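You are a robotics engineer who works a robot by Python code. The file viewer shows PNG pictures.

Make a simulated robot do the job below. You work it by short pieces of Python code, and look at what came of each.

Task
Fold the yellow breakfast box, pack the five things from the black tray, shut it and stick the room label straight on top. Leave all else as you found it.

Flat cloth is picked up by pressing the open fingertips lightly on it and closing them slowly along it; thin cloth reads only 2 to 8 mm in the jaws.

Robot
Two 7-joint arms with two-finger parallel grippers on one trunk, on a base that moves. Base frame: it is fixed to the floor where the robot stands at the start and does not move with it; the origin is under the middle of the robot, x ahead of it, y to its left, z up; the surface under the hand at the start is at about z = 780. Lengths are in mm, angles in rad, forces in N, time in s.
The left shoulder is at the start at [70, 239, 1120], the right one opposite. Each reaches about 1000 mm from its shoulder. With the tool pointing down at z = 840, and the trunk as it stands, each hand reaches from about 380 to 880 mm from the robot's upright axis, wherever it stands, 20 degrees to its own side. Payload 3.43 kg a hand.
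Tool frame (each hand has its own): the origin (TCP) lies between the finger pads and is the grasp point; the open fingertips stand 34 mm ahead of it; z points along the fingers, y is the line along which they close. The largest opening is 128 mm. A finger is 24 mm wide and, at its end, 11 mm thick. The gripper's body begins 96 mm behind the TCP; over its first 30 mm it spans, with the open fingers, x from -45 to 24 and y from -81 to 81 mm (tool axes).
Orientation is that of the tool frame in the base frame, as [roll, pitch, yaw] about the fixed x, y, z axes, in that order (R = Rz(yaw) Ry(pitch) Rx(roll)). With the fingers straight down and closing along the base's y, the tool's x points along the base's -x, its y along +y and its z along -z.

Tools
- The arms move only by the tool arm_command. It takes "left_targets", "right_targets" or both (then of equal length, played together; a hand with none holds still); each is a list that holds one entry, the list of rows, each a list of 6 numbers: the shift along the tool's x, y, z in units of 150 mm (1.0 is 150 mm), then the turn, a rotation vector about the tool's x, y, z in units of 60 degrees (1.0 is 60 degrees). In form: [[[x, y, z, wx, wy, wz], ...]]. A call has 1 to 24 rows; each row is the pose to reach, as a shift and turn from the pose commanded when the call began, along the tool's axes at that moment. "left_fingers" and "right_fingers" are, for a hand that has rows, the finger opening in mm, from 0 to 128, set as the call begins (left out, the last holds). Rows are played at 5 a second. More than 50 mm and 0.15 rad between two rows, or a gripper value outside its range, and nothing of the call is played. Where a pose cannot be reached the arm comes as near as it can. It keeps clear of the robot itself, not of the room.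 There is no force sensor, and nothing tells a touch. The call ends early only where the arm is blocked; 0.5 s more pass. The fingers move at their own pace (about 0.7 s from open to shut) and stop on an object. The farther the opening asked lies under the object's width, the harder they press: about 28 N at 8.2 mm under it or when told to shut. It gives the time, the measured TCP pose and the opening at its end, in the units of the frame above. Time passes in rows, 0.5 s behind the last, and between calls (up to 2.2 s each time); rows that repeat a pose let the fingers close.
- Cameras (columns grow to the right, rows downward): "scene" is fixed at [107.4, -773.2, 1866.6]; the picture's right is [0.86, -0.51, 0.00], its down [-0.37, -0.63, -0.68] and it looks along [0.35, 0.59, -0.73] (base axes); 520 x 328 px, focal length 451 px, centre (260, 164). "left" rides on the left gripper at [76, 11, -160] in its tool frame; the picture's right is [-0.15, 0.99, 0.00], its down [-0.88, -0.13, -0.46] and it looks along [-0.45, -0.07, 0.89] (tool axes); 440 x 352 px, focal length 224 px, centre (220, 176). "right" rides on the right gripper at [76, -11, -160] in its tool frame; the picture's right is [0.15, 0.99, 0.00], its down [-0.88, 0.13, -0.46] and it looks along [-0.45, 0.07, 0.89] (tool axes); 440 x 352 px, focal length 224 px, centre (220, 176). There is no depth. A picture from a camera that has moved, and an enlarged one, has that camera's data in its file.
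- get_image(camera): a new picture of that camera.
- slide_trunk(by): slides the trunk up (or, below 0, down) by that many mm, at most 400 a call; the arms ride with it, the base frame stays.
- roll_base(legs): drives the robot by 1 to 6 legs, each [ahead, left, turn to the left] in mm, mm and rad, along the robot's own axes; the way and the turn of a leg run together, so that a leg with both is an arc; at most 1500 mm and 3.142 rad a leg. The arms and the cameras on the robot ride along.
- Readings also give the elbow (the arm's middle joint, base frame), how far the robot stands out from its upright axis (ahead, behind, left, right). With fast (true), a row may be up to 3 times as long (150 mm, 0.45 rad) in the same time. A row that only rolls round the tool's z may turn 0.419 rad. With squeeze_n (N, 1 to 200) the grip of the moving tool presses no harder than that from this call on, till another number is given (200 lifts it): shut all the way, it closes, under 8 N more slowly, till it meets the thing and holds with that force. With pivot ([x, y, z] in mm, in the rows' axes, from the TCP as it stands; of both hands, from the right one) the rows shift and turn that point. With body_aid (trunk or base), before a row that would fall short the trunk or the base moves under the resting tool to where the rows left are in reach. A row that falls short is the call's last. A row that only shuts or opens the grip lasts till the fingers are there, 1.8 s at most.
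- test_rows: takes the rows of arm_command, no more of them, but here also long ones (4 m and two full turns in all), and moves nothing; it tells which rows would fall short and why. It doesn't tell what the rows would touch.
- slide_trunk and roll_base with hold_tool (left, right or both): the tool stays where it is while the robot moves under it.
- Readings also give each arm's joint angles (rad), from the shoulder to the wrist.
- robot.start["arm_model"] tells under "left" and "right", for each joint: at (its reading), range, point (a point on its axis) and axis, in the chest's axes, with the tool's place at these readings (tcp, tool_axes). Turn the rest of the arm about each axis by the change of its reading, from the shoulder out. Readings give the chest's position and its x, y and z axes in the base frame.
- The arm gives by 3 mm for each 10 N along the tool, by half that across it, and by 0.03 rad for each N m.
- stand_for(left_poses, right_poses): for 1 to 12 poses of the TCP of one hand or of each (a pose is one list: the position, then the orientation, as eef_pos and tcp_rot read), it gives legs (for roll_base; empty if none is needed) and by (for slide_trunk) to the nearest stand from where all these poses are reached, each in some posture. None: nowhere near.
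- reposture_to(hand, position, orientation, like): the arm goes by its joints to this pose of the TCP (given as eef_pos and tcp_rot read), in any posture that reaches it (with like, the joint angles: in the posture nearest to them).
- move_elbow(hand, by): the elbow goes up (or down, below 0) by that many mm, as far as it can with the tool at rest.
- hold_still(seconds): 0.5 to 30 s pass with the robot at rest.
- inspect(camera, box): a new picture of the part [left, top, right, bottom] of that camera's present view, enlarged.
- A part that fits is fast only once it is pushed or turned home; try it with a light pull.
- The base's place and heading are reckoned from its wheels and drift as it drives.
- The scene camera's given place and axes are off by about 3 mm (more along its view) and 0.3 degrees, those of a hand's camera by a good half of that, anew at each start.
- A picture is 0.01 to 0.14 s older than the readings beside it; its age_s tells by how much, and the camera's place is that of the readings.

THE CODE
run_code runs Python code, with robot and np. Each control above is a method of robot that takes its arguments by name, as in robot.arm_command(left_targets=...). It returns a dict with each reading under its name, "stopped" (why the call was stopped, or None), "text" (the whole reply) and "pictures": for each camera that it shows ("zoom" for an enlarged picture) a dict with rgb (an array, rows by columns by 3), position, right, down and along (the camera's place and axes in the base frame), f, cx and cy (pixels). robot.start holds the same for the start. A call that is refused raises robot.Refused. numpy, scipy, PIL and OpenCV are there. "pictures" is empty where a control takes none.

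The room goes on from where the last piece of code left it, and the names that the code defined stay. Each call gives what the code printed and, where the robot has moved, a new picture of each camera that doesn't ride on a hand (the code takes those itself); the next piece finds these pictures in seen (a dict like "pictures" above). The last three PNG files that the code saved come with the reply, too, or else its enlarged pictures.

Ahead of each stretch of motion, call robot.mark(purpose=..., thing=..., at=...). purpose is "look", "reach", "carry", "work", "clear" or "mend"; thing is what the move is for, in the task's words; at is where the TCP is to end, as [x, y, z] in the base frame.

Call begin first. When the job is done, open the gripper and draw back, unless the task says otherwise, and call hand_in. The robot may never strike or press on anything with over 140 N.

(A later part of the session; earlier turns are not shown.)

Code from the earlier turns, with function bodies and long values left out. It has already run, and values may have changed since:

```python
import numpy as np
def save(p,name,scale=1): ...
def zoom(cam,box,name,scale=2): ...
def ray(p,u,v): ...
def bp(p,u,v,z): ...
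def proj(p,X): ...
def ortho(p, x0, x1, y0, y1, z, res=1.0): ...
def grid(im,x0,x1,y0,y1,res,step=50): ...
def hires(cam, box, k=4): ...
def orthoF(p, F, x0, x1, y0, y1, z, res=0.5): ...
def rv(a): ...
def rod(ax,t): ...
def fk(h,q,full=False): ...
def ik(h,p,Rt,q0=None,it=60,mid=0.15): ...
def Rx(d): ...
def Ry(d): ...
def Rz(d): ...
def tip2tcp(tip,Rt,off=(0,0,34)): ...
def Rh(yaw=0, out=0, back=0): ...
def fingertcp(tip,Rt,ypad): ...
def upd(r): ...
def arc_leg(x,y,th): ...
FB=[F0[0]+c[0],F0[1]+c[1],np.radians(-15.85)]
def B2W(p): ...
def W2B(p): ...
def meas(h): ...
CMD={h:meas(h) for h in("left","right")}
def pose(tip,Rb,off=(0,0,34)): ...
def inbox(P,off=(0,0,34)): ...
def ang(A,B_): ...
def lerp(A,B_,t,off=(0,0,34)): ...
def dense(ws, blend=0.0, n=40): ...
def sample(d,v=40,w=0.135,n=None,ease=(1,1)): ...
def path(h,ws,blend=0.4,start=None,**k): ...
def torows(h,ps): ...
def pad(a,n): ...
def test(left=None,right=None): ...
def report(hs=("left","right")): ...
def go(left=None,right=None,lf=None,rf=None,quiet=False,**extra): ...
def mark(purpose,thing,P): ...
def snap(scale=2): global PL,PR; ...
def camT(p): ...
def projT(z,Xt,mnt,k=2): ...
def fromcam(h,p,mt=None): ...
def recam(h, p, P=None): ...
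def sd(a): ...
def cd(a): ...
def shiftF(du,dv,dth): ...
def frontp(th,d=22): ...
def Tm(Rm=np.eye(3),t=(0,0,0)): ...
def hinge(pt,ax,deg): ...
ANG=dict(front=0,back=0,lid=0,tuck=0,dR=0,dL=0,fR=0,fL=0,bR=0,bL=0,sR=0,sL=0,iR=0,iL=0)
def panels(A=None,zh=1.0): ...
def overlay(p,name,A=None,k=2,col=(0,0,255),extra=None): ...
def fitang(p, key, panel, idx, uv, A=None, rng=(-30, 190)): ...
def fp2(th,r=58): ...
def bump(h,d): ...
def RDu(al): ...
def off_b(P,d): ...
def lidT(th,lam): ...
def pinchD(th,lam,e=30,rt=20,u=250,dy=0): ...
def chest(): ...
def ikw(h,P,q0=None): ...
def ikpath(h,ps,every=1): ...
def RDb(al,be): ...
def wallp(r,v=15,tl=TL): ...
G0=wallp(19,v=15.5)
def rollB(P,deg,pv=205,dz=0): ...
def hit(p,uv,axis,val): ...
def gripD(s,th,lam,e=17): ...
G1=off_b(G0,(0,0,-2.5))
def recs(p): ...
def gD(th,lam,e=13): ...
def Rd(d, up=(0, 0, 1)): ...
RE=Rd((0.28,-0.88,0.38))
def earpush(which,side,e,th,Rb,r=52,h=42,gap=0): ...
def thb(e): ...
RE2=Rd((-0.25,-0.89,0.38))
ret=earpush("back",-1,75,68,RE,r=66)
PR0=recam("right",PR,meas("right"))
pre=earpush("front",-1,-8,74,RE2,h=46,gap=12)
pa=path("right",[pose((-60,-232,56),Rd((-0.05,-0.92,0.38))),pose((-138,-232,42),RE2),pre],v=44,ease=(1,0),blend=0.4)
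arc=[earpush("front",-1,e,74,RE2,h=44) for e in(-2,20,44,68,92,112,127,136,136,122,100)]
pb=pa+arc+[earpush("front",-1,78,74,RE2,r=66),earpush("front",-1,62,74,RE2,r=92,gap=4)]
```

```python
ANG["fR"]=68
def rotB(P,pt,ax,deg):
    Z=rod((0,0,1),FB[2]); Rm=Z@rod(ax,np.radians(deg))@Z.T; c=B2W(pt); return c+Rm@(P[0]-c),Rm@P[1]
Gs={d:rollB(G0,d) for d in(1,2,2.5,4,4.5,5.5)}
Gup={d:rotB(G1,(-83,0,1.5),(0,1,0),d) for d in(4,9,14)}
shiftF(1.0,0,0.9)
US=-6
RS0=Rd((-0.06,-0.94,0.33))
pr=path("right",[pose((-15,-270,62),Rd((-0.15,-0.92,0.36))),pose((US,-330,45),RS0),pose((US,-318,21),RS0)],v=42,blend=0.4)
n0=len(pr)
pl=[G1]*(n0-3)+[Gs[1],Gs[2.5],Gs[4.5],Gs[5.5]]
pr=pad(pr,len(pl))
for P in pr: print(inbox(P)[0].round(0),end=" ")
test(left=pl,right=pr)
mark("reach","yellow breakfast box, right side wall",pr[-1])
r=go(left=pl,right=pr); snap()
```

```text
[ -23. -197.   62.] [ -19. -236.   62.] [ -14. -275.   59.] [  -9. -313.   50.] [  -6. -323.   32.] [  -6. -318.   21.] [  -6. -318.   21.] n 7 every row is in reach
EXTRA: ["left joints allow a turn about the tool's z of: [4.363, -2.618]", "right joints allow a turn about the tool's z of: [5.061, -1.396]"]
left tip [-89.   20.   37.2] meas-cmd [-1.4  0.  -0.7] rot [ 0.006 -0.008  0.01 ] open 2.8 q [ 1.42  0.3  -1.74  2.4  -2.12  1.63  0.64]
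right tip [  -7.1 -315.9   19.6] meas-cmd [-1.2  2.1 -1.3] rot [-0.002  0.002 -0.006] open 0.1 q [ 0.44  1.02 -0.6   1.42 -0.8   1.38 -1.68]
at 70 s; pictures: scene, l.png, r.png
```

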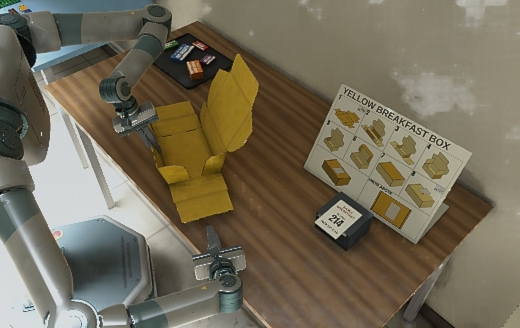

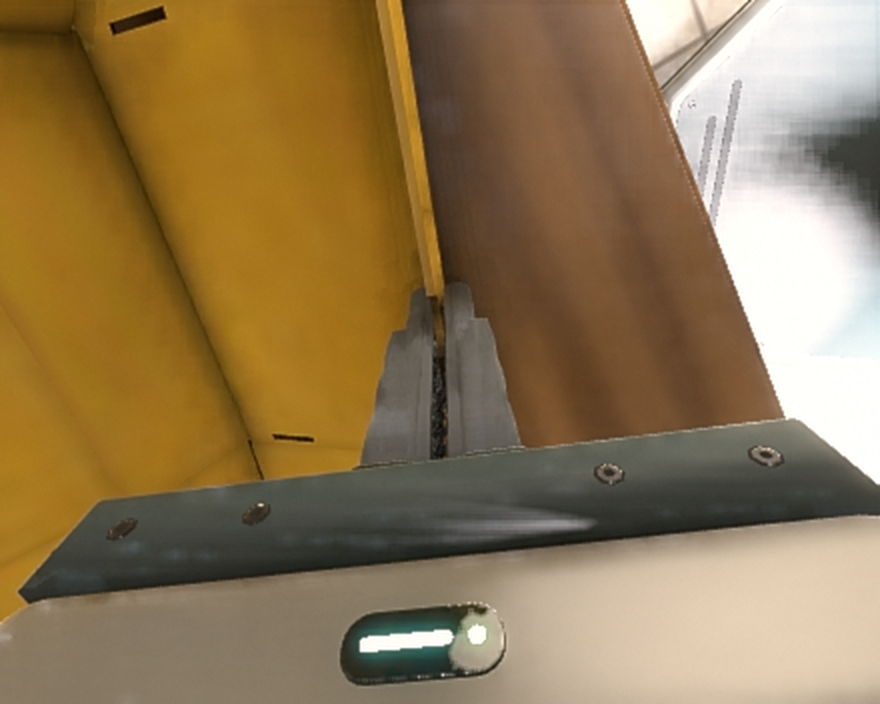

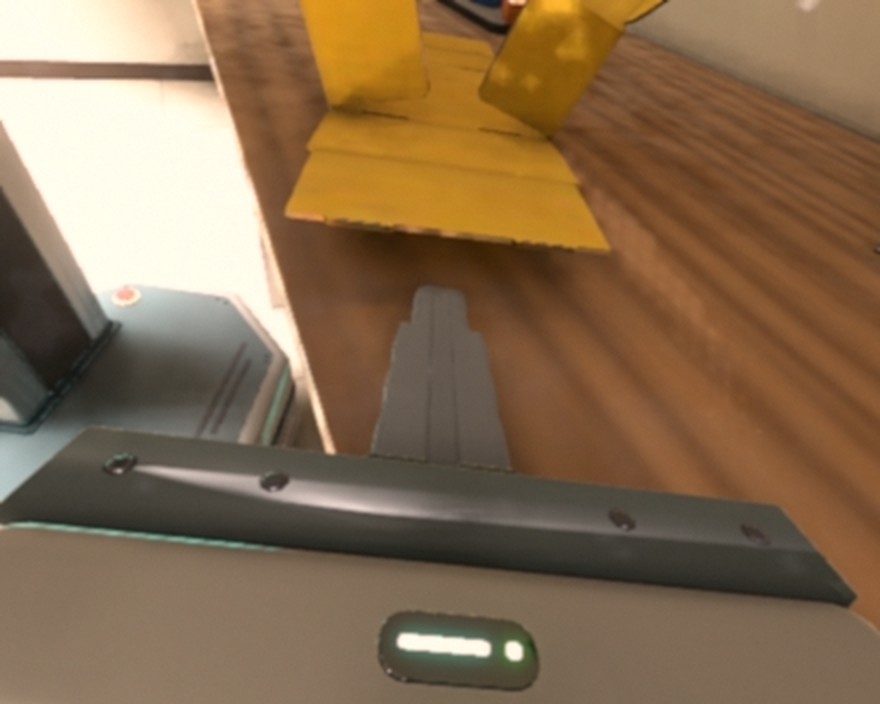

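```python
PR0=recam("right",PR,meas("right"))
print(hit(PR0,(286/2,216/2),1,-290).round(1),hit(PR0,(609/2,251/2),1,-290).round(1))
RS1=RDu(45)
def rsl(t): return lerp((np.zeros(3),RS0),(np.zeros(3),RS1),t)[1]
print(np.degrees(ang(RS0,RS1)))
T=[(-295,19,0),(-268,21,0.03),(-257,34,0.1),(-246,50,0.18),(-233,65,0.265),(-218,78,0.35),(-203,88,0.435),(-188,95,0.52),(-173,99,0.605),(-159,101,0.69),(-146,101,0.775),(-135,100,0.86),(-126,99,0.94),(-120,97,1)]
pr=[pose((US,a,b),rsl(t)) for a,b,t in T]
pl=[Gs[5.5],Gs[5.5],Gs[4],Gs[2],G0,G1,G1,G1,G1,G1,Gup[4],Gup[9],Gup[14]]
print(max(ang(a[1],b[1]) for a,b in zip([CMD["right"]]+pr,pr)))
print([int(W2B(P[0]+P[1]@np.array([x,81,-96]))[2]) for P in pr for x in(-45,)])
ikpath("right",pr,4); test(left=pl,right=pr)
```

```text
[ -77.8 -290.    45.2] [  72.9 -290.    45.5]
90.97731646131025
0.1349675659346896
[19, 19, 30, 43, 57, 70, 82, 92, 100, 107, 114, 120, 127, 131]
0 e 0.0 0.00 m 0.66 [ 0.45  1.   -0.61  1.44 -0.82  1.35 -1.65] elb [-354. -561.  172.]
4 e 0.0 0.00 m 0.74 [ 0.54  1.09 -0.73  1.78 -0.93  1.06 -0.98] elb [-356. -583.  211.]
8 e 0.0 0.00 m 0.53 [ 0.8   1.08 -0.93  1.99 -1.18  0.98 -0.06] elb [-314. -582.  242.]
12 e 0.0 0.00 m 0.50 [ 0.99  0.96 -1.07  2.02 -1.33  1.09  0.69] elb [-252. -556.  250.]
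13 e 0.0 0.00 m 0.51 [ 1.01  0.94 -1.09  2.01 -1.34  1.11  0.8 ] elb [-242. -550.  250.]
n 14 every row is in reach
at 70 s; pictures: scene
```

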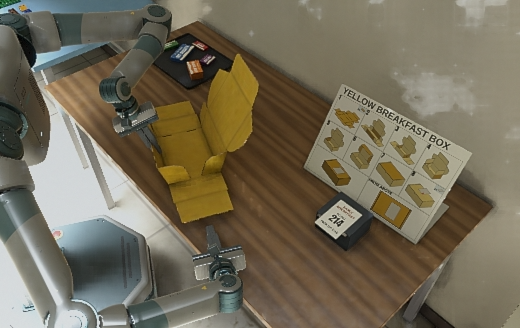

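```python
mark("work","yellow breakfast box, right side wall",pr[-1])
r=go(left=pl,right=pr); snap()
z=robot.inspect(camera="scene",box=[135,110,255,235])["pictures"]["zoom"]
overlay(recs(z),"z1.png",dict(front=88,fR=90,bR=90,sR=90,iR=40),k=2)
```

```text
EXTRA: ["left joints allow a turn about the tool's z of: [3.491, -2.793]", "right joints allow a turn about the tool's z of: [2.269, -3.84]"]
left tip [-82.9  17.8  22.2] meas-cmd [0.3 1.  4.3] rot [-0.    -0.023  0.016] open 2.8 q [ 1.42  0.31 -1.7   2.19 -1.85  1.53  0.42]
right tip [  -8.6 -122.5   97.4] meas-cmd [-2.8 -2.2  0.7] rot [-0.009 -0.005 -0.004] open 0.1 q [ 1.01  0.95 -1.1   2.03 -1.35  1.1   0.81]
at 74 s; pictures: scene, l.png, r.png, z1.png
```

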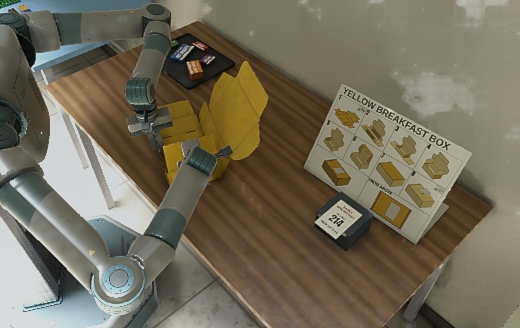

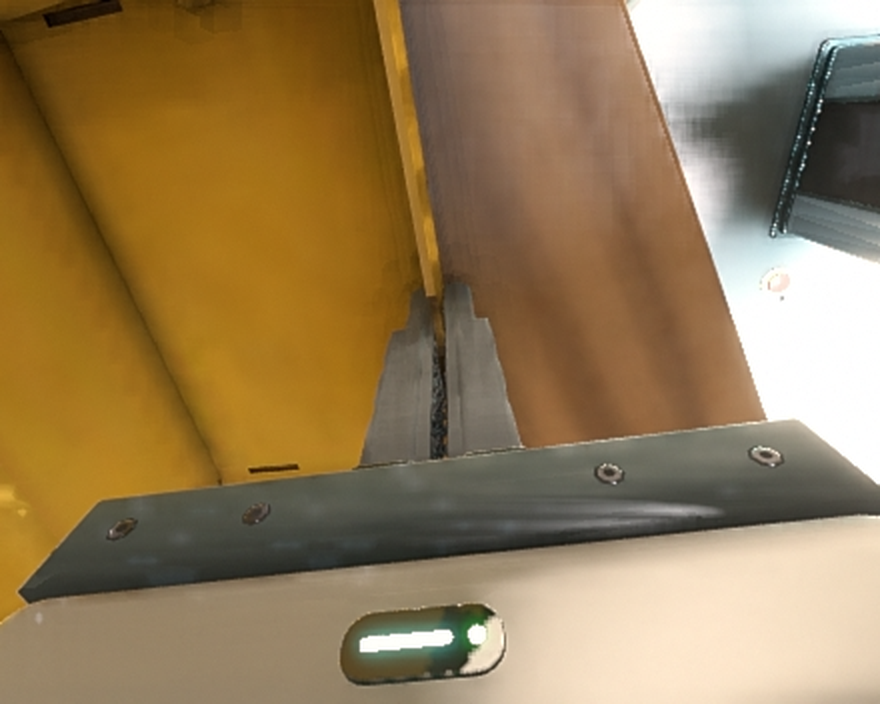

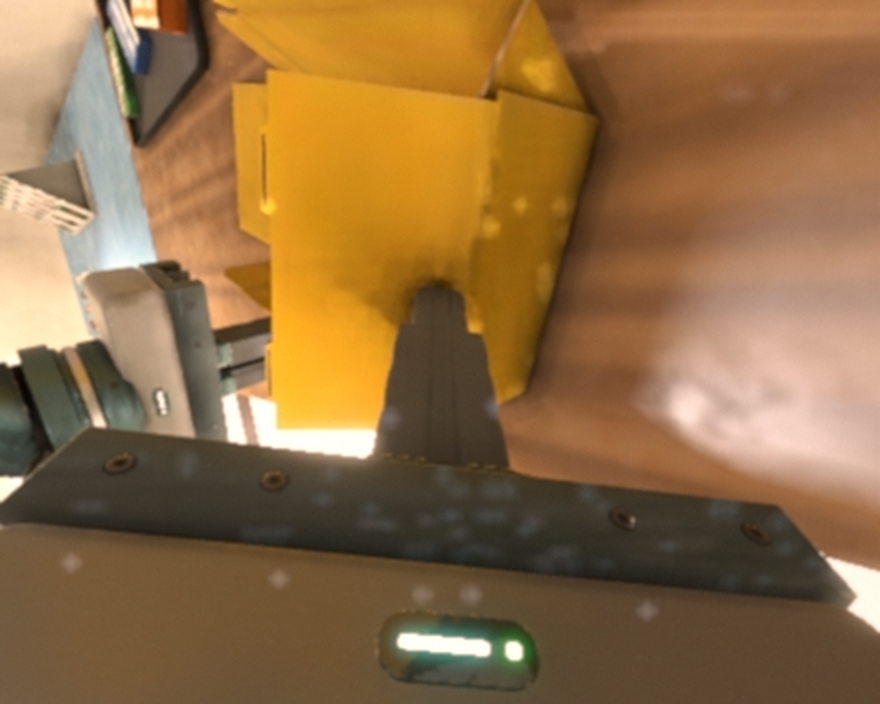

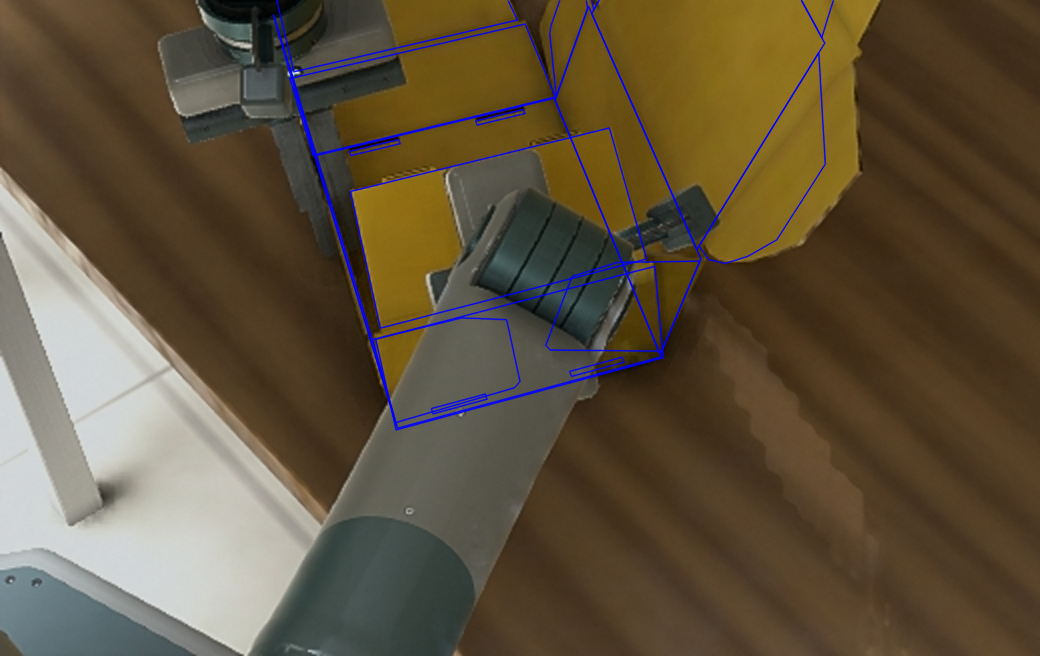

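```python
overlay(recam("right",PR,meas("right")),"z1.png",dict(front=88,fR=90,bR=90,sR=90,iR=40,back=64))
offO=(0,21,34)
def Op(v,w,a): return pose((US,v,w),RDu(a),offO)
pr=[Op(-134,81,45),Op(-130,73,40),Op(-127.5,66,35),Op(-127,59,30),Op(-127,54,26)]
mark("work","yellow breakfast box, right inner wall",pr[-1])
r=go(right=pr,rf=42); 
PR=robot.get_image(camera="right")["pictures"]["right"]; save(PR,"r.png",2)
z=zoom("scene",[135,80,275,215],"z2.png",2)
```

```text
EXTRA: ["right joints allow a turn about the tool's z of: [1.92, -4.014]"]
left tip [-82.6  18.6  21.3] meas-cmd [-0.   1.9  3.4] rot [-0.007 -0.043  0.016] open 2.8 q [ 1.42  0.31 -1.71  2.2  -1.87  1.54  0.43]
right tip [  -7.8 -107.8   81.5] meas-cmd [-2.1 -1.  17.6] rot [ 0.043 -0.007 -0.009] open 43.7 q [ 1.15  0.82 -1.22  2.08 -1.59  1.29  1.09]
at 75 s; pictures: scene, z1.png, r.png, z2.png
```

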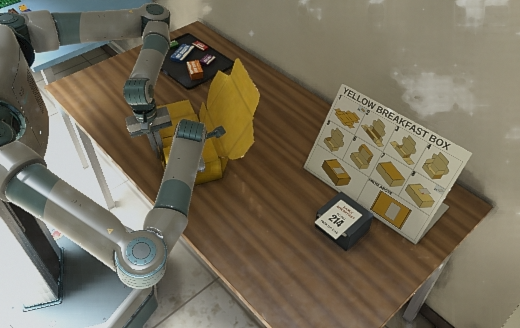

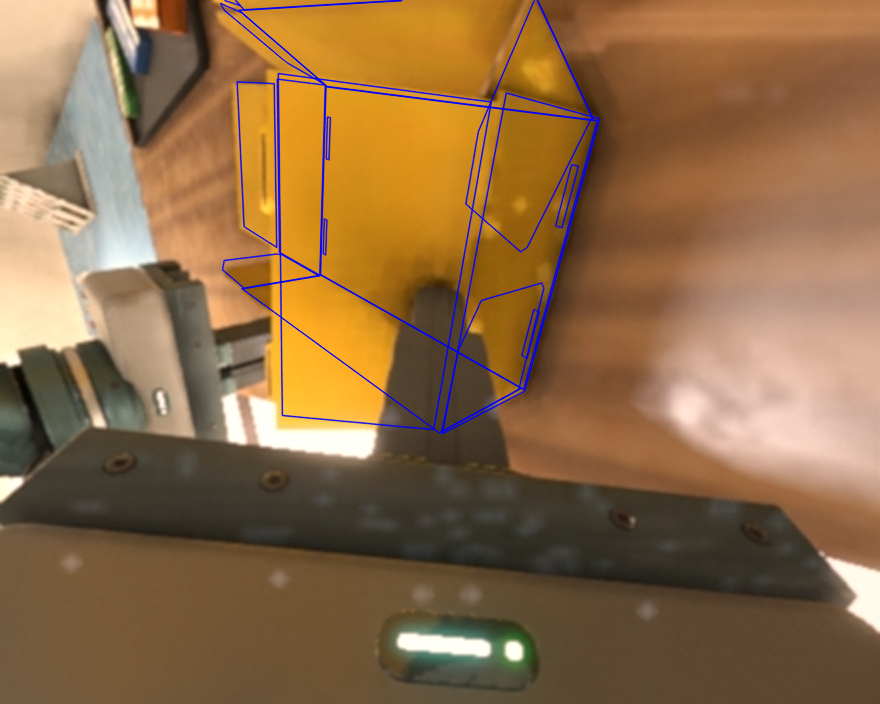

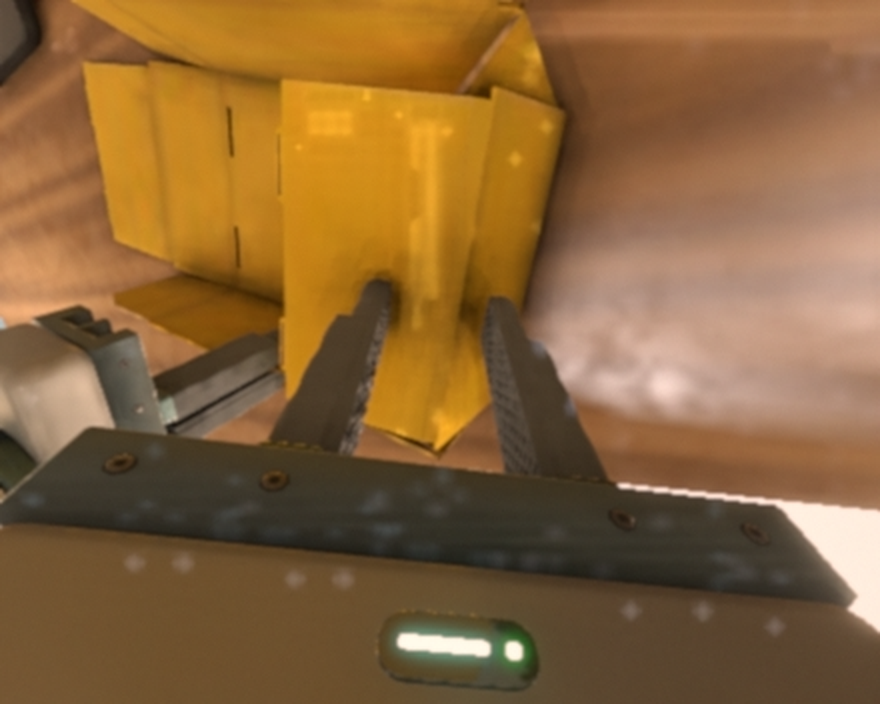

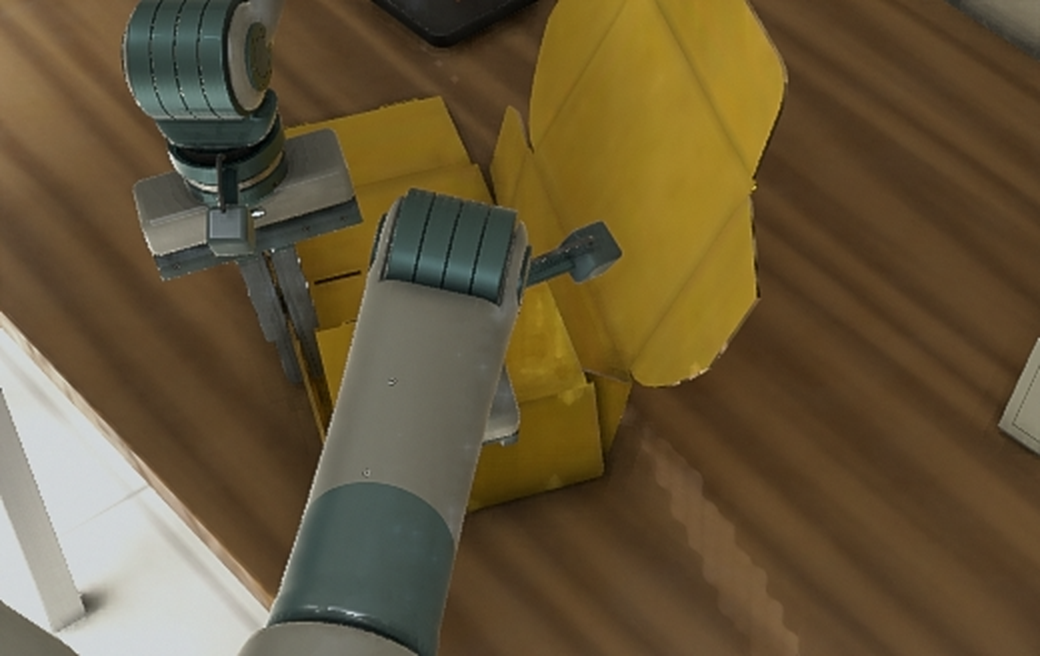

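```python
pr=[off_b(CMD["right"],(0,0,7)),off_b(CMD["right"],(0,0,11.5))]
mark("mend","yellow breakfast box, right inner wall",pr[-1])
r=go(right=pr)
HR=hires("right",[30,0,330,240],3)
A=dict(front=87,fR=90,bR=105,sR=90,iR=85,back=66)
overlay(recam("right",HR,meas("right")),"z1.png",A,k=1)
save(HR,"z2.png")
z=robot.inspect(camera="scene",box=[135,80,275,215])["pictures"]["zoom"]
overlay(recs(z),"z3.png",A,k=2)
```

```text
EXTRA: ["right joints allow a turn about the tool's z of: [1.745, -4.014]"]
left tip [-82.7  18.6  21.3] meas-cmd [-0.   1.9  3.4] rot [-0.007 -0.041  0.016] open 2.8 q [ 1.42  0.3  -1.71  2.2  -1.87  1.54  0.43]
right tip [  -7.7 -108.4   81.5] meas-cmd [-1.8 -0.8  6.5] rot [ 0.02  -0.003 -0.006] open 42.4 q [ 1.16  0.81 -1.22  2.08 -1.59  1.32  1.11]
at 76 s; pictures: scene, z1.png, z2.png, z3.png
```

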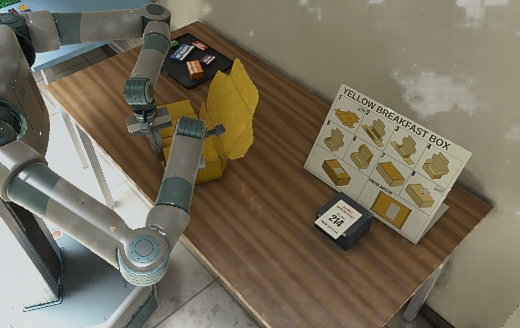

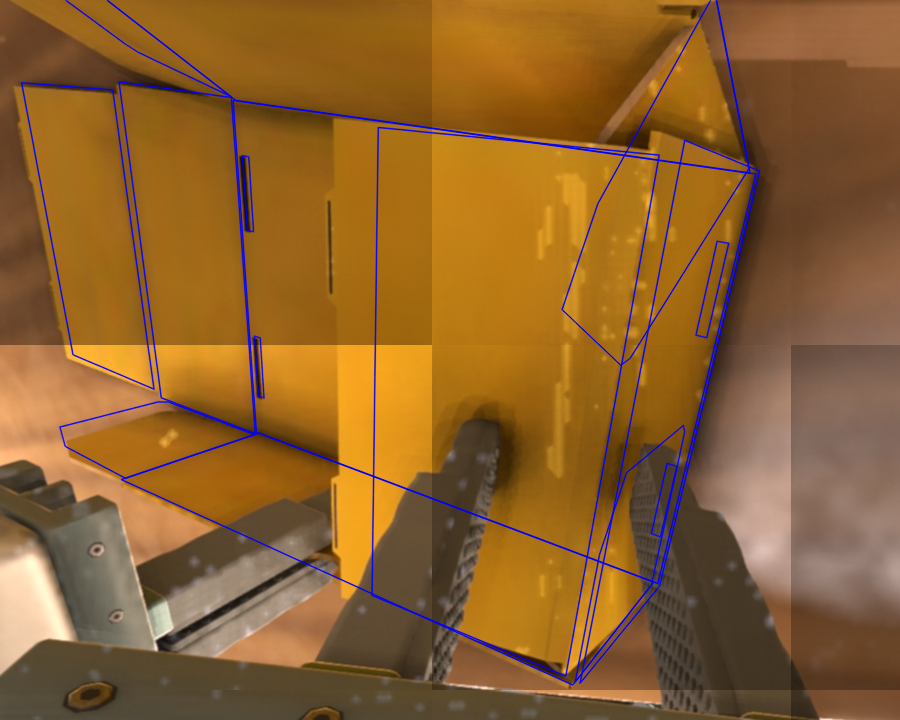

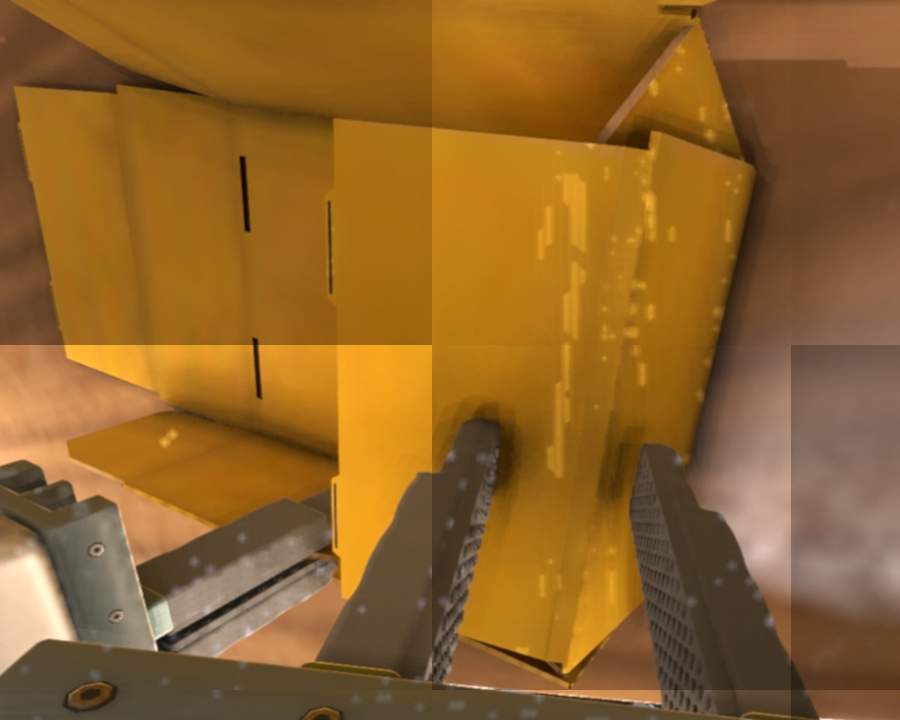

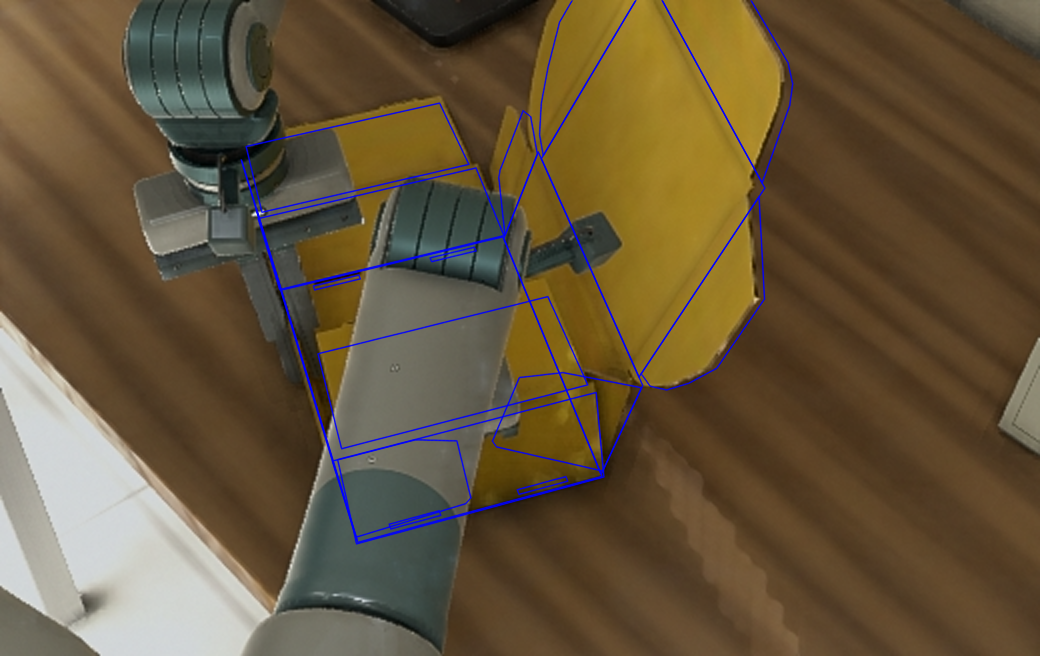

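```python
shiftF(0,3.0,0)
cl=CMD["left"]
RL2=Rd((-0.25,0.89,0.38)); RL1=Rd((0.28,0.88,0.38))
def rmix(A,B_,t): return lerp((np.zeros(3),A),(np.zeros(3),B_),t)[1]
Rb0=inbox(cl)[1]
pl=[off_b(cl,(-1,0,3))]
pl+=path("left",[pose((-92,18,112),rmix(Rb0,RL2,0.1)),pose((-140,140,112),rmix(Rb0,RL2,0.6)),pose((-146,205,55),RL2)],start=pl[0],v=40,blend=0.4,ease=(0,1))
for P in pl: print(inbox(P)[0].round(0),end=" ")
ikpath("left",pl,4); test(left=pl)
```

```text
[-85.  14.  21.] [-88.  16.  61.] [-94.  24.  98.] [-104.   48.  110.] [-115.   75.  112.] [-125.  102.  112.] [-134.  128.  108.] [-140.  150.  100.] [-143.  170.   86.] [-144.  188.   70.] [-145.  200.   60.] [-146.  205.   55.] 0 e 0.0 0.00 m 0.35 [ 1.42  0.31 -1.7   2.16 -1.82  1.52  0.37] elb [  0. 337. 319.]
4 e 17.9 0.04 m 0.00 [ 1.41  0.74 -1.49  2.51 -1.87  1.31  0.41] elb [-63. 507. 336.]
8 e 45.1 0.08 m 0.00 [ 0.99  1.44 -1.56  2.51 -2.05  0.42 -0.12] elb [-311.  685.  340.]
11 e 0.0 0.00 m 0.13 [ 0.34  1.51 -1.21  2.39 -0.09  0.18 -2.29] elb [-353.  694.  340.]
n 12 left hand would fall short: row 5, 6, 7, 8, 9, 10, 11, 12 (row 5: joint 4 at its end (1 is at the shoulder); short by 22.0 mm and 0.087 rad; another posture of the arm reaches the last pose; with body_aid the robot looks for a place from which the rows are in reach)
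at 76 s; pictures: scene
```

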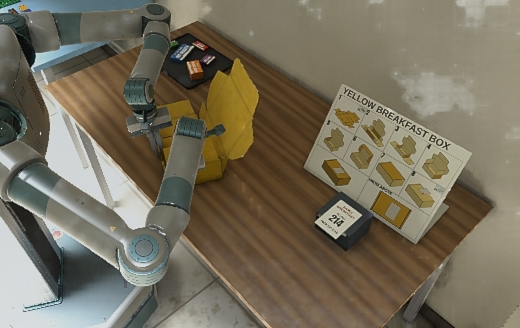

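```python
RL2=Rd((-0.05,0.90,0.43))
pl=[off_b(cl,(0,0,3))]
pl+=path("left",[pose((-84,18,112),rmix(Rb0,RL2,0.05)),pose((-62,120,112),rmix(Rb0,RL2,0.45)),pose((-70,238,85),rmix(Rb0,RL2,0.92)),pose((-110,240,55),RL2)],start=pl[0],v=42,blend=0.4,ease=(0,1))
for P in pl: print(inbox(P)[0].round(0),end=" ")
pre=earpush("front",1,-6,76,RL2,h=46,r=56,gap=12)
pa=path("left",[pose((-136,228,44),RL2),pre],start=pl[-1],v=40,ease=(1,0),blend=0.4)
arc=[earpush("front",1,e,76+5*cd(e),RL2,h=44,r=np.interp(e,[0,60],[56,52])) for e in(-2,20,44,68,92,112,127,136,136,122,100)]
pb=pa+arc+[earpush("front",1,78,76,RL2,r=66),earpush("front",1,62,76,RL2,r=92,gap=4)]
print(); ikpath("left",pl+pb,3); test(left=pl+pb)
```

```text
[-84.  14.  21.] [-84.  16.  59.] [-83.  22.  97.] [-77.  48. 111.] [-71.  77. 112.] [-67. 105. 111.] [-64. 132. 108.] [-65. 160. 103.] [-67. 188.  96.] [-70. 215.  89.] [-82. 238.  76.] [-101.  240.   62.] [-110.  240.   55.] 
0 e 0.0 0.00 m 0.35 [ 1.42  0.31 -1.7   2.16 -1.82  1.52  0.36] elb [  0. 338. 319.]
3 e 0.0 0.00 m 0.19 [ 1.5   0.54 -1.52  2.32 -1.7   1.45  0.29] elb [-20. 431. 361.]
6 e 0.0 0.00 m 0.11 [ 1.3   1.05 -1.42  2.4  -1.68  1.05 -0.14] elb [-154.  605.  327.]
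9 e 0.0 0.00 m 0.26 [ 1.01  1.41 -1.4   2.25 -1.09  0.64 -1.06] elb [-294.  680.  338.]
12 e 0.0 0.00 m 0.34 [ 0.76  1.48 -1.42  2.17 -0.54  0.57 -1.78] elb [-331.  690.  340.]
15 e 0.0 0.00 m 0.29 [ 0.82  1.35 -1.48  2.22 -0.76  0.42 -1.55] elb [-290.  673.  304.]
18 e 0.0 0.00 m 0.39 [ 0.94  1.24 -1.49  2.13 -0.83  0.46 -1.38] elb [-245.  653.  289.]
21 e 0.0 0.00 m 0.34 [ 1.06  1.13 -1.63  2.18 -1.03  0.33 -1.14] elb [-204.  630.  284.]
24 e 0.0 0.00 m 0.34 [ 1.05  1.14 -1.61  2.17 -1.01  0.34 -1.16] elb [-207.  631.  284.]
27 e 0.0 0.00 m 0.48 [ 0.93  1.25 -1.42  2.04 -0.73  0.57 -1.46] elb [-250.  655.  292.]
n 28 every row is in reach
at 76 s; pictures: scene
```

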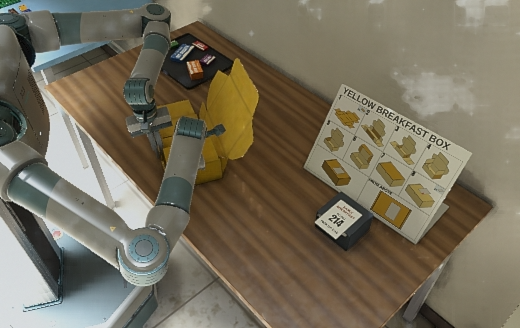

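```python
mark("reach","yellow breakfast box, front left ear",pl[-1])
r=go(left=pl,lf=30); snap()
A=dict(front=78,fR=90,bR=105,sR=95,iR=80,back=70,bL=-12)
overlay(recam("left",PL),"z1.png",A)
```

```text
EXTRA: ["left joints allow a turn about the tool's z of: [1.222, -4.887]"]
left tip [-113.   240.9   55.9] meas-cmd [-3.7  0.9  0.9] rot [-0.001 -0.015  0.014] open 30.0 q [ 0.73  1.5  -1.41  2.2  -0.52  0.53 -1.82]
right tip [  -7.6 -110.9   81.2] meas-cmd [-1.7  0.   6.3] rot [ 0.009 -0.003 -0.003] open 42.3 q [ 1.17  0.81 -1.22  2.08 -1.6   1.32  1.12]
at 79 s; pictures: scene, l.png, r.png, z1.png
```

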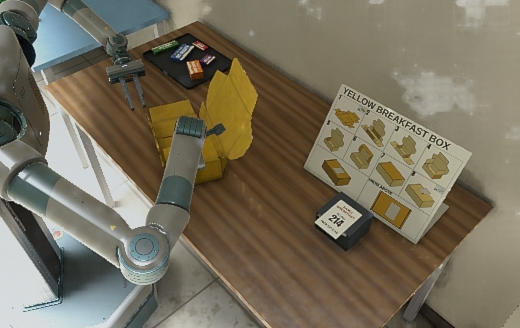

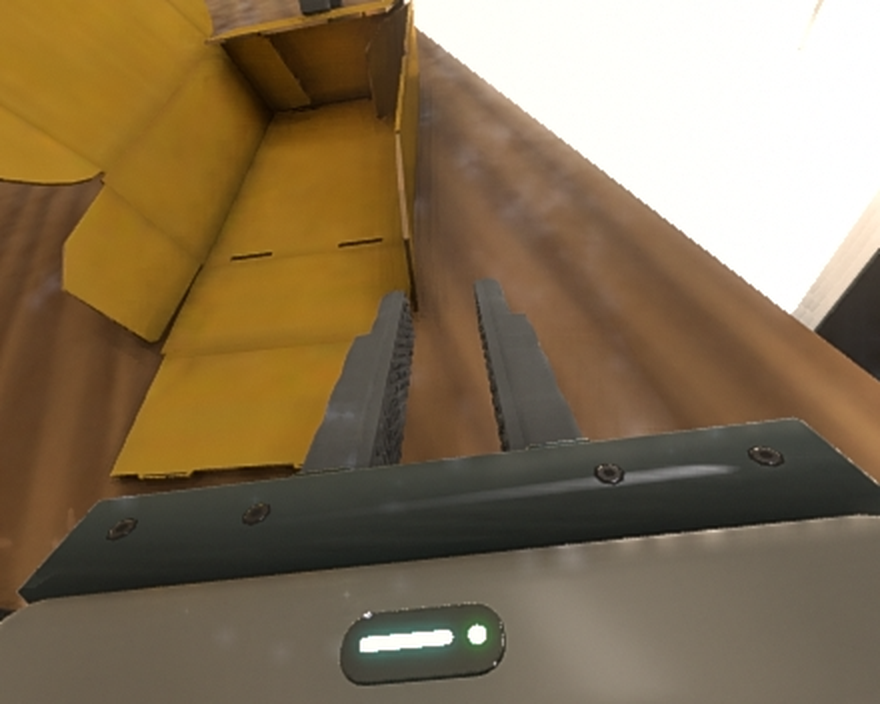

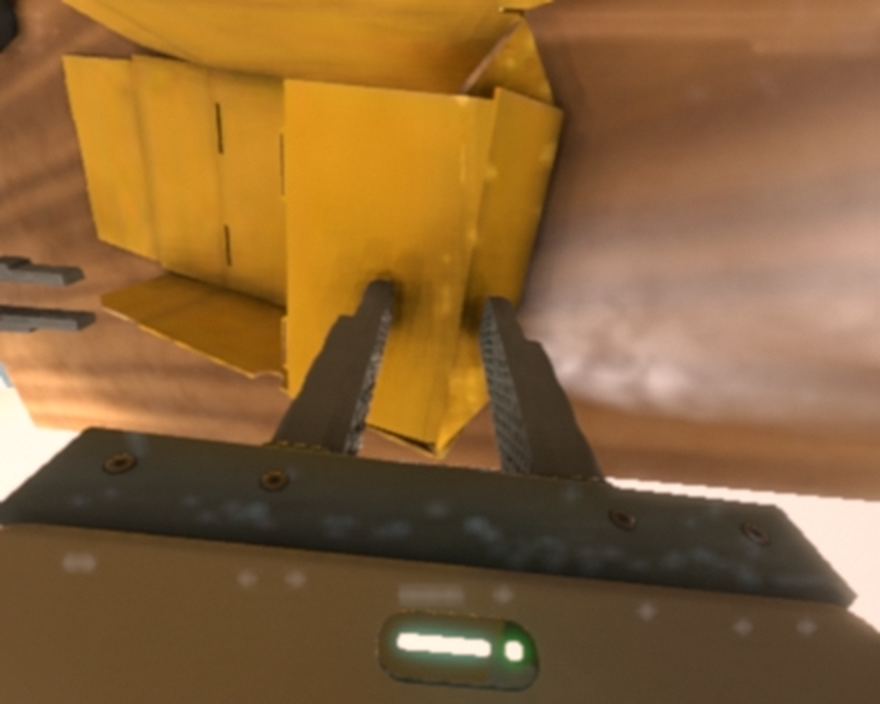

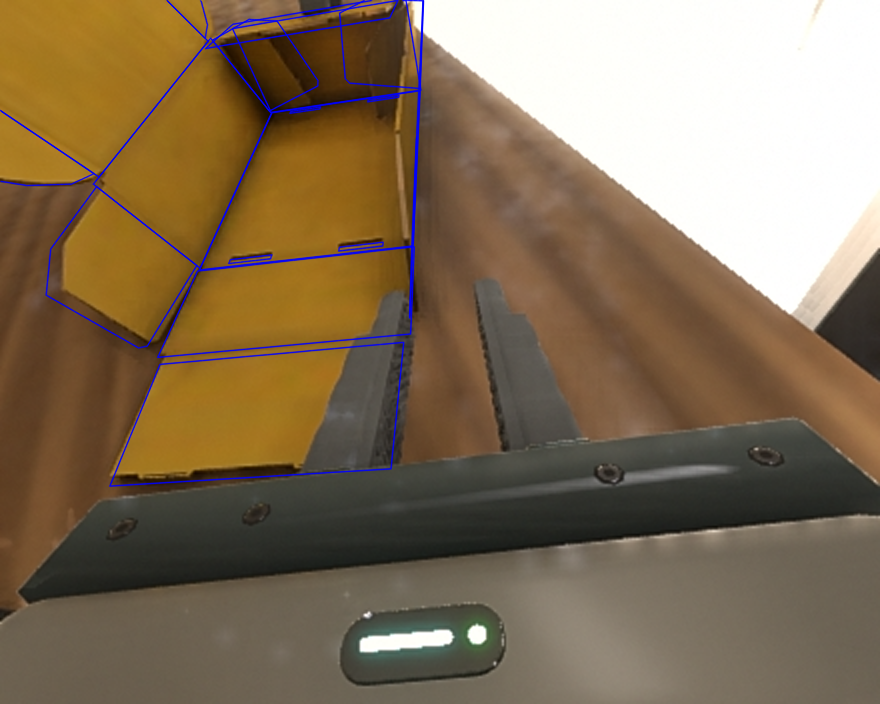

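```python
z=zoom("left",[100,0,220,96],"z1.png",2)
zz=recam("left",z,meas("left"))
overlay(zz,"z2.png",dict(front=86,fR=150,bR=112,sR=95,iR=80,back=71,bL=-8))
```

```text
at 79 s; pictures: z1.png, z2.png
```

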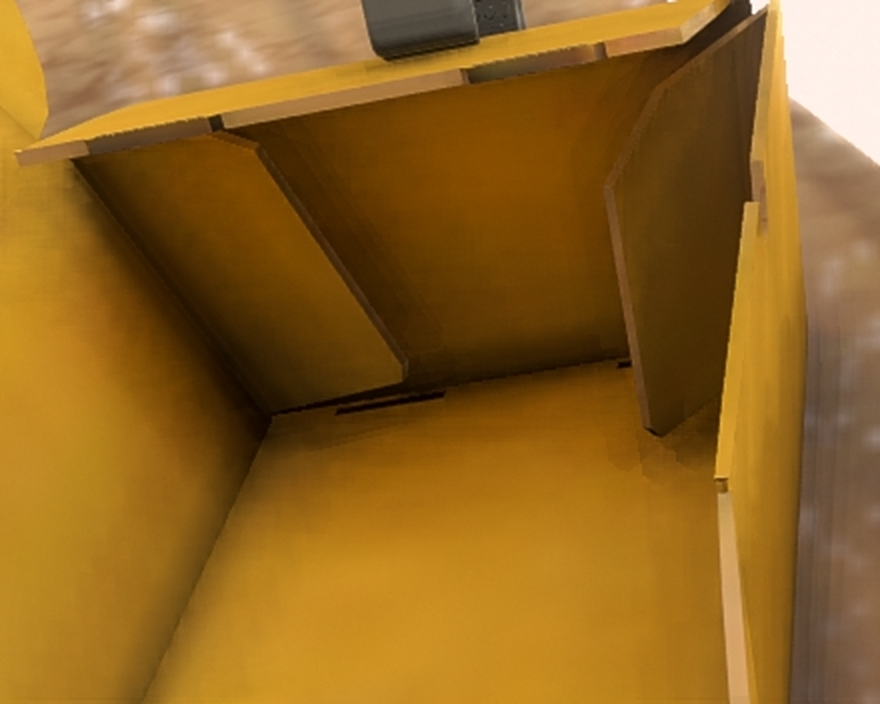

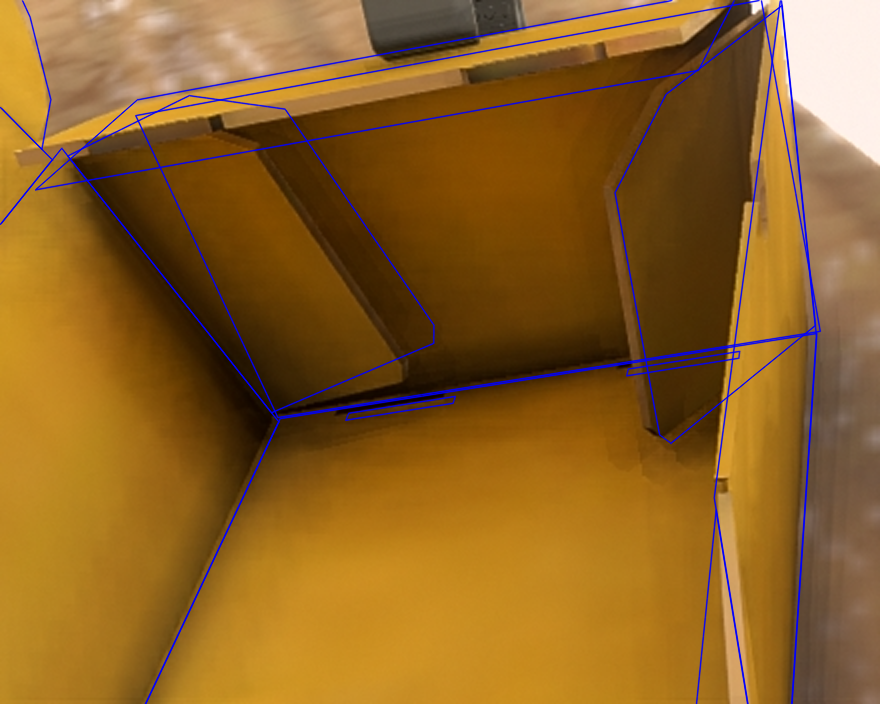

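```python
CMD["left"]=meas("left")
pre=earpush("front",1,-6,86,RL2,h=46,r=56,gap=14)
pa=path("left",[pose((-124,224,48),RL2),pre],v=40,ease=(1,0),blend=0.4)
arc=[earpush("front",1,e,86,RL2,h=44,r=np.interp(e,[0,60],[56,52])) for e in(-2,20,44,68,92,112,127,136,136,122,100)]
pb=pa+arc+[earpush("front",1,78,84,RL2,r=66),earpush("front",1,62,82,RL2,r=92,gap=4)]
for P in pb: print(inbox(P)[0].round(0),end=" ")
r=test(left=pb)
if "every row" in r["text"]:
    mark("work","yellow breakfast box, front left ear",pb[-1])
    r=go(left=pb,lf=0); snap()
    overlay(recam("left",PL),"z1.png",dict(front=84,fR=148,bR=122,sR=97,iR=78,back=71,bL=-8,fL=68))
```

```text
[-122.  210.   47.] [-117.  176.   45.] [-99. 179.  44.] [-79. 179.  46.] [-57. 170.  47.] [-41. 151.  49.] [-33. 128.  49.] [-33. 113.  49.] [-37. 101.  49.] [-41.  94.  48.] [-41.  94.  48.] [-35. 105.  49.] [-33. 122.  49.] [-24. 144.  50.] [-14. 179.  53.] n 15 every row is in reach
EXTRA: ["left joints allow a turn about the tool's z of: [1.745, -5.411]"]
left tip [-14.8 178.   52.1] meas-cmd [-0.3 -1.1 -1.4] rot [-0.001  0.009 -0.007] open 0.0 q [ 0.87  1.23 -1.37  2.02 -0.75  0.59 -1.46]
right tip [  -8.2 -110.1   81.1] meas-cmd [-2.4  0.8  6.2] rot [ 0.009 -0.003 -0.003] open 42.3 q [ 1.16  0.81 -1.23  2.08 -1.6   1.32  1.12]
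at 83 s; pictures: scene, l.png, r.png, z1.png
```

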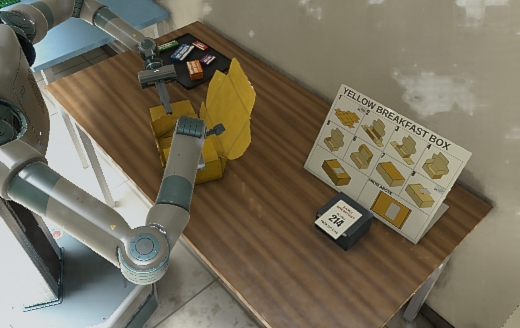

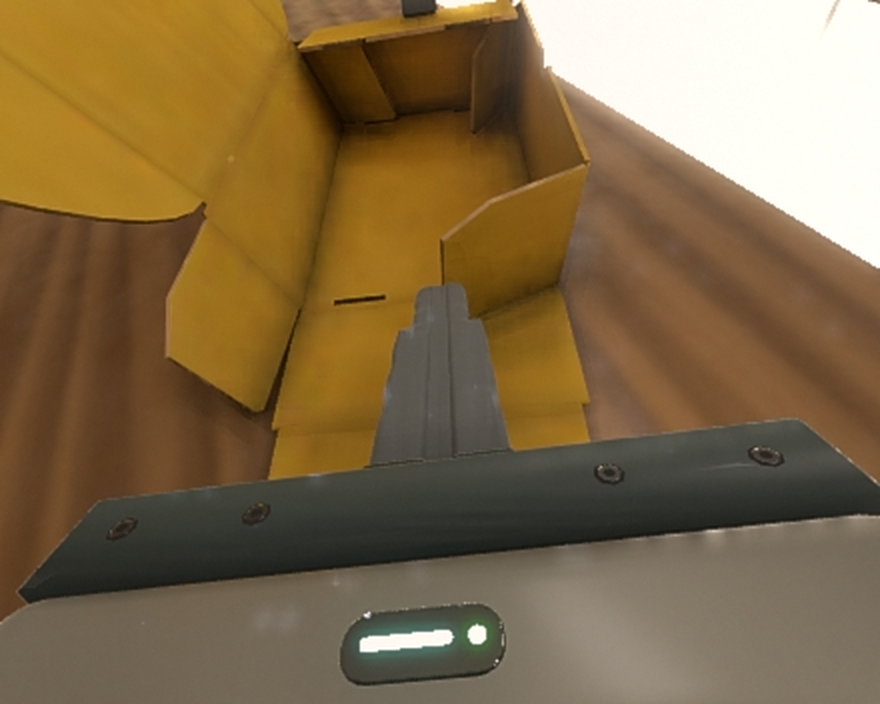

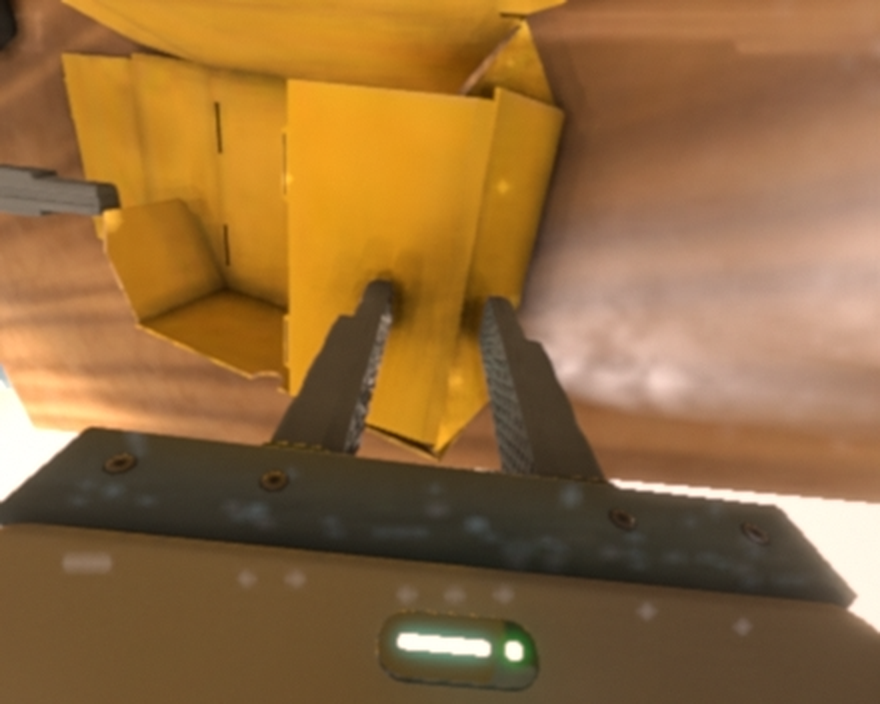

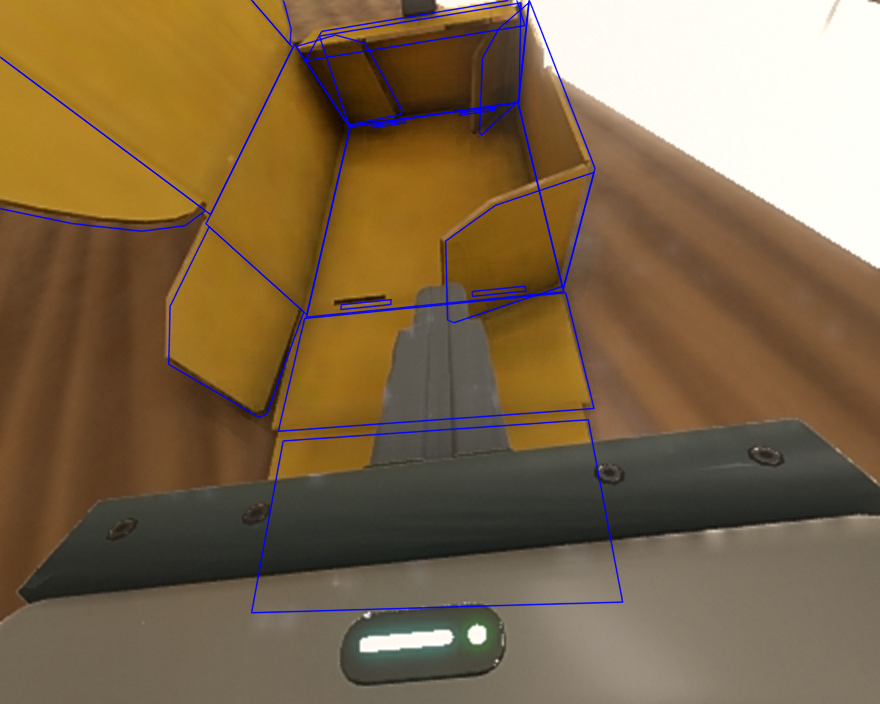

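```python
def sync(h,g=0.5): CMD[h]=lerp(CMD[h],meas(h),g,off=(0,0,0))
sync("left"); ANG["fL"]=68
RL1=Rd((0.25,0.87,0.43))
pre=earpush("back",1,-12,71,RL1,h=50,gap=13)
pa=path("left",[pose((70,232,60),Rd((0.1,0.9,0.43))),pose((150,226,46),RL1),pre],v=44,ease=(1,0),blend=0.4)
arc=[earpush("back",1,e,71+2*cd(e),RL1,h=np.interp(e,[0,60],[50,45])) for e in(-6,18,42,66,90,110,125,134,134,120,98)]
pb=pa+arc+[earpush("back",1,75,71,RL1,r=64,h=48),earpush("back",1,58,71,RL1,r=84,h=58,gap=6)]
for P in pb: print(inbox(P)[0].round(0),end=" ")
ikpath("left",pb,4)
r=test(left=pb)
if "every row" in r["text"]:
    mark("work","yellow breakfast box, back left ear",pb[-1])
    r=go(left=pb); snap()
    overlay(recam("left",PL),"z1.png",dict(front=84,fR=148,bR=122,sR=97,iR=78,back=71,bL=66,fL=68))
```

```text
[  3. 190.  54.] [ 38. 211.  57.] [ 75. 227.  58.] [115. 229.  52.] [145. 209.  43.] [134. 168.  37.] [116. 173.  43.] [ 94. 177.  48.] [ 72. 170.  53.] [ 54. 152.  58.] [ 47. 132.  61.] [ 48. 115.  61.] [ 52. 101.  60.] [56. 94. 59.] [56. 94. 59.] [ 50. 106.  61.] [ 47. 125.  61.] [ 41. 147.  66.] [ 42. 181.  77.] 0 e 0.0 0.00 m 0.59 [ 0.89  1.21 -1.34  1.93 -0.71  0.69 -1.5 ] elb [-238.  648.  280.]
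4 e 0.0 0.00 m 0.61 [ 1.08  0.79 -1.31  1.08 -0.67  1.4  -1.75] elb [-104.  530.  246.]
8 e 0.0 0.00 m 0.84 [ 1.03  0.92 -1.32  1.48 -0.7   1.16 -1.62] elb [-143.  573.  250.]
12 e 0.0 0.00 m 0.90 [ 1.05  0.87 -1.35  1.61 -0.76  1.01 -1.5 ] elb [-128.  556.  245.]
16 e 0.0 0.00 m 0.89 [ 1.03  0.91 -1.34  1.62 -0.74  1.04 -1.52] elb [-140.  570.  249.]
18 e 0.0 0.00 m 0.88 [ 1.03  1.01 -1.32  1.62 -0.69  1.13 -1.58] elb [-166.  599.  265.]
n 19 every row is in reach
EXTRA: ["left joints allow a turn about the tool's z of: [1.571, -5.236]"]
left tip [ 42.7 181.7  74.8] meas-cmd [ 1.   0.5 -1.9] rot [ 0.001 -0.     0.003] open 0.0 q [ 1.03  1.02 -1.31  1.64 -0.7   1.12 -1.57]
right tip [  -7.5 -109.8   79. ] meas-cmd [-1.6  1.   4.1] rot [ 0.009 -0.003 -0.001] open 42.3 q [ 1.16  0.81 -1.23  2.08 -1.6   1.32  1.12]
at 88 s; pictures: scene, l.png, r.png, z1.png
```

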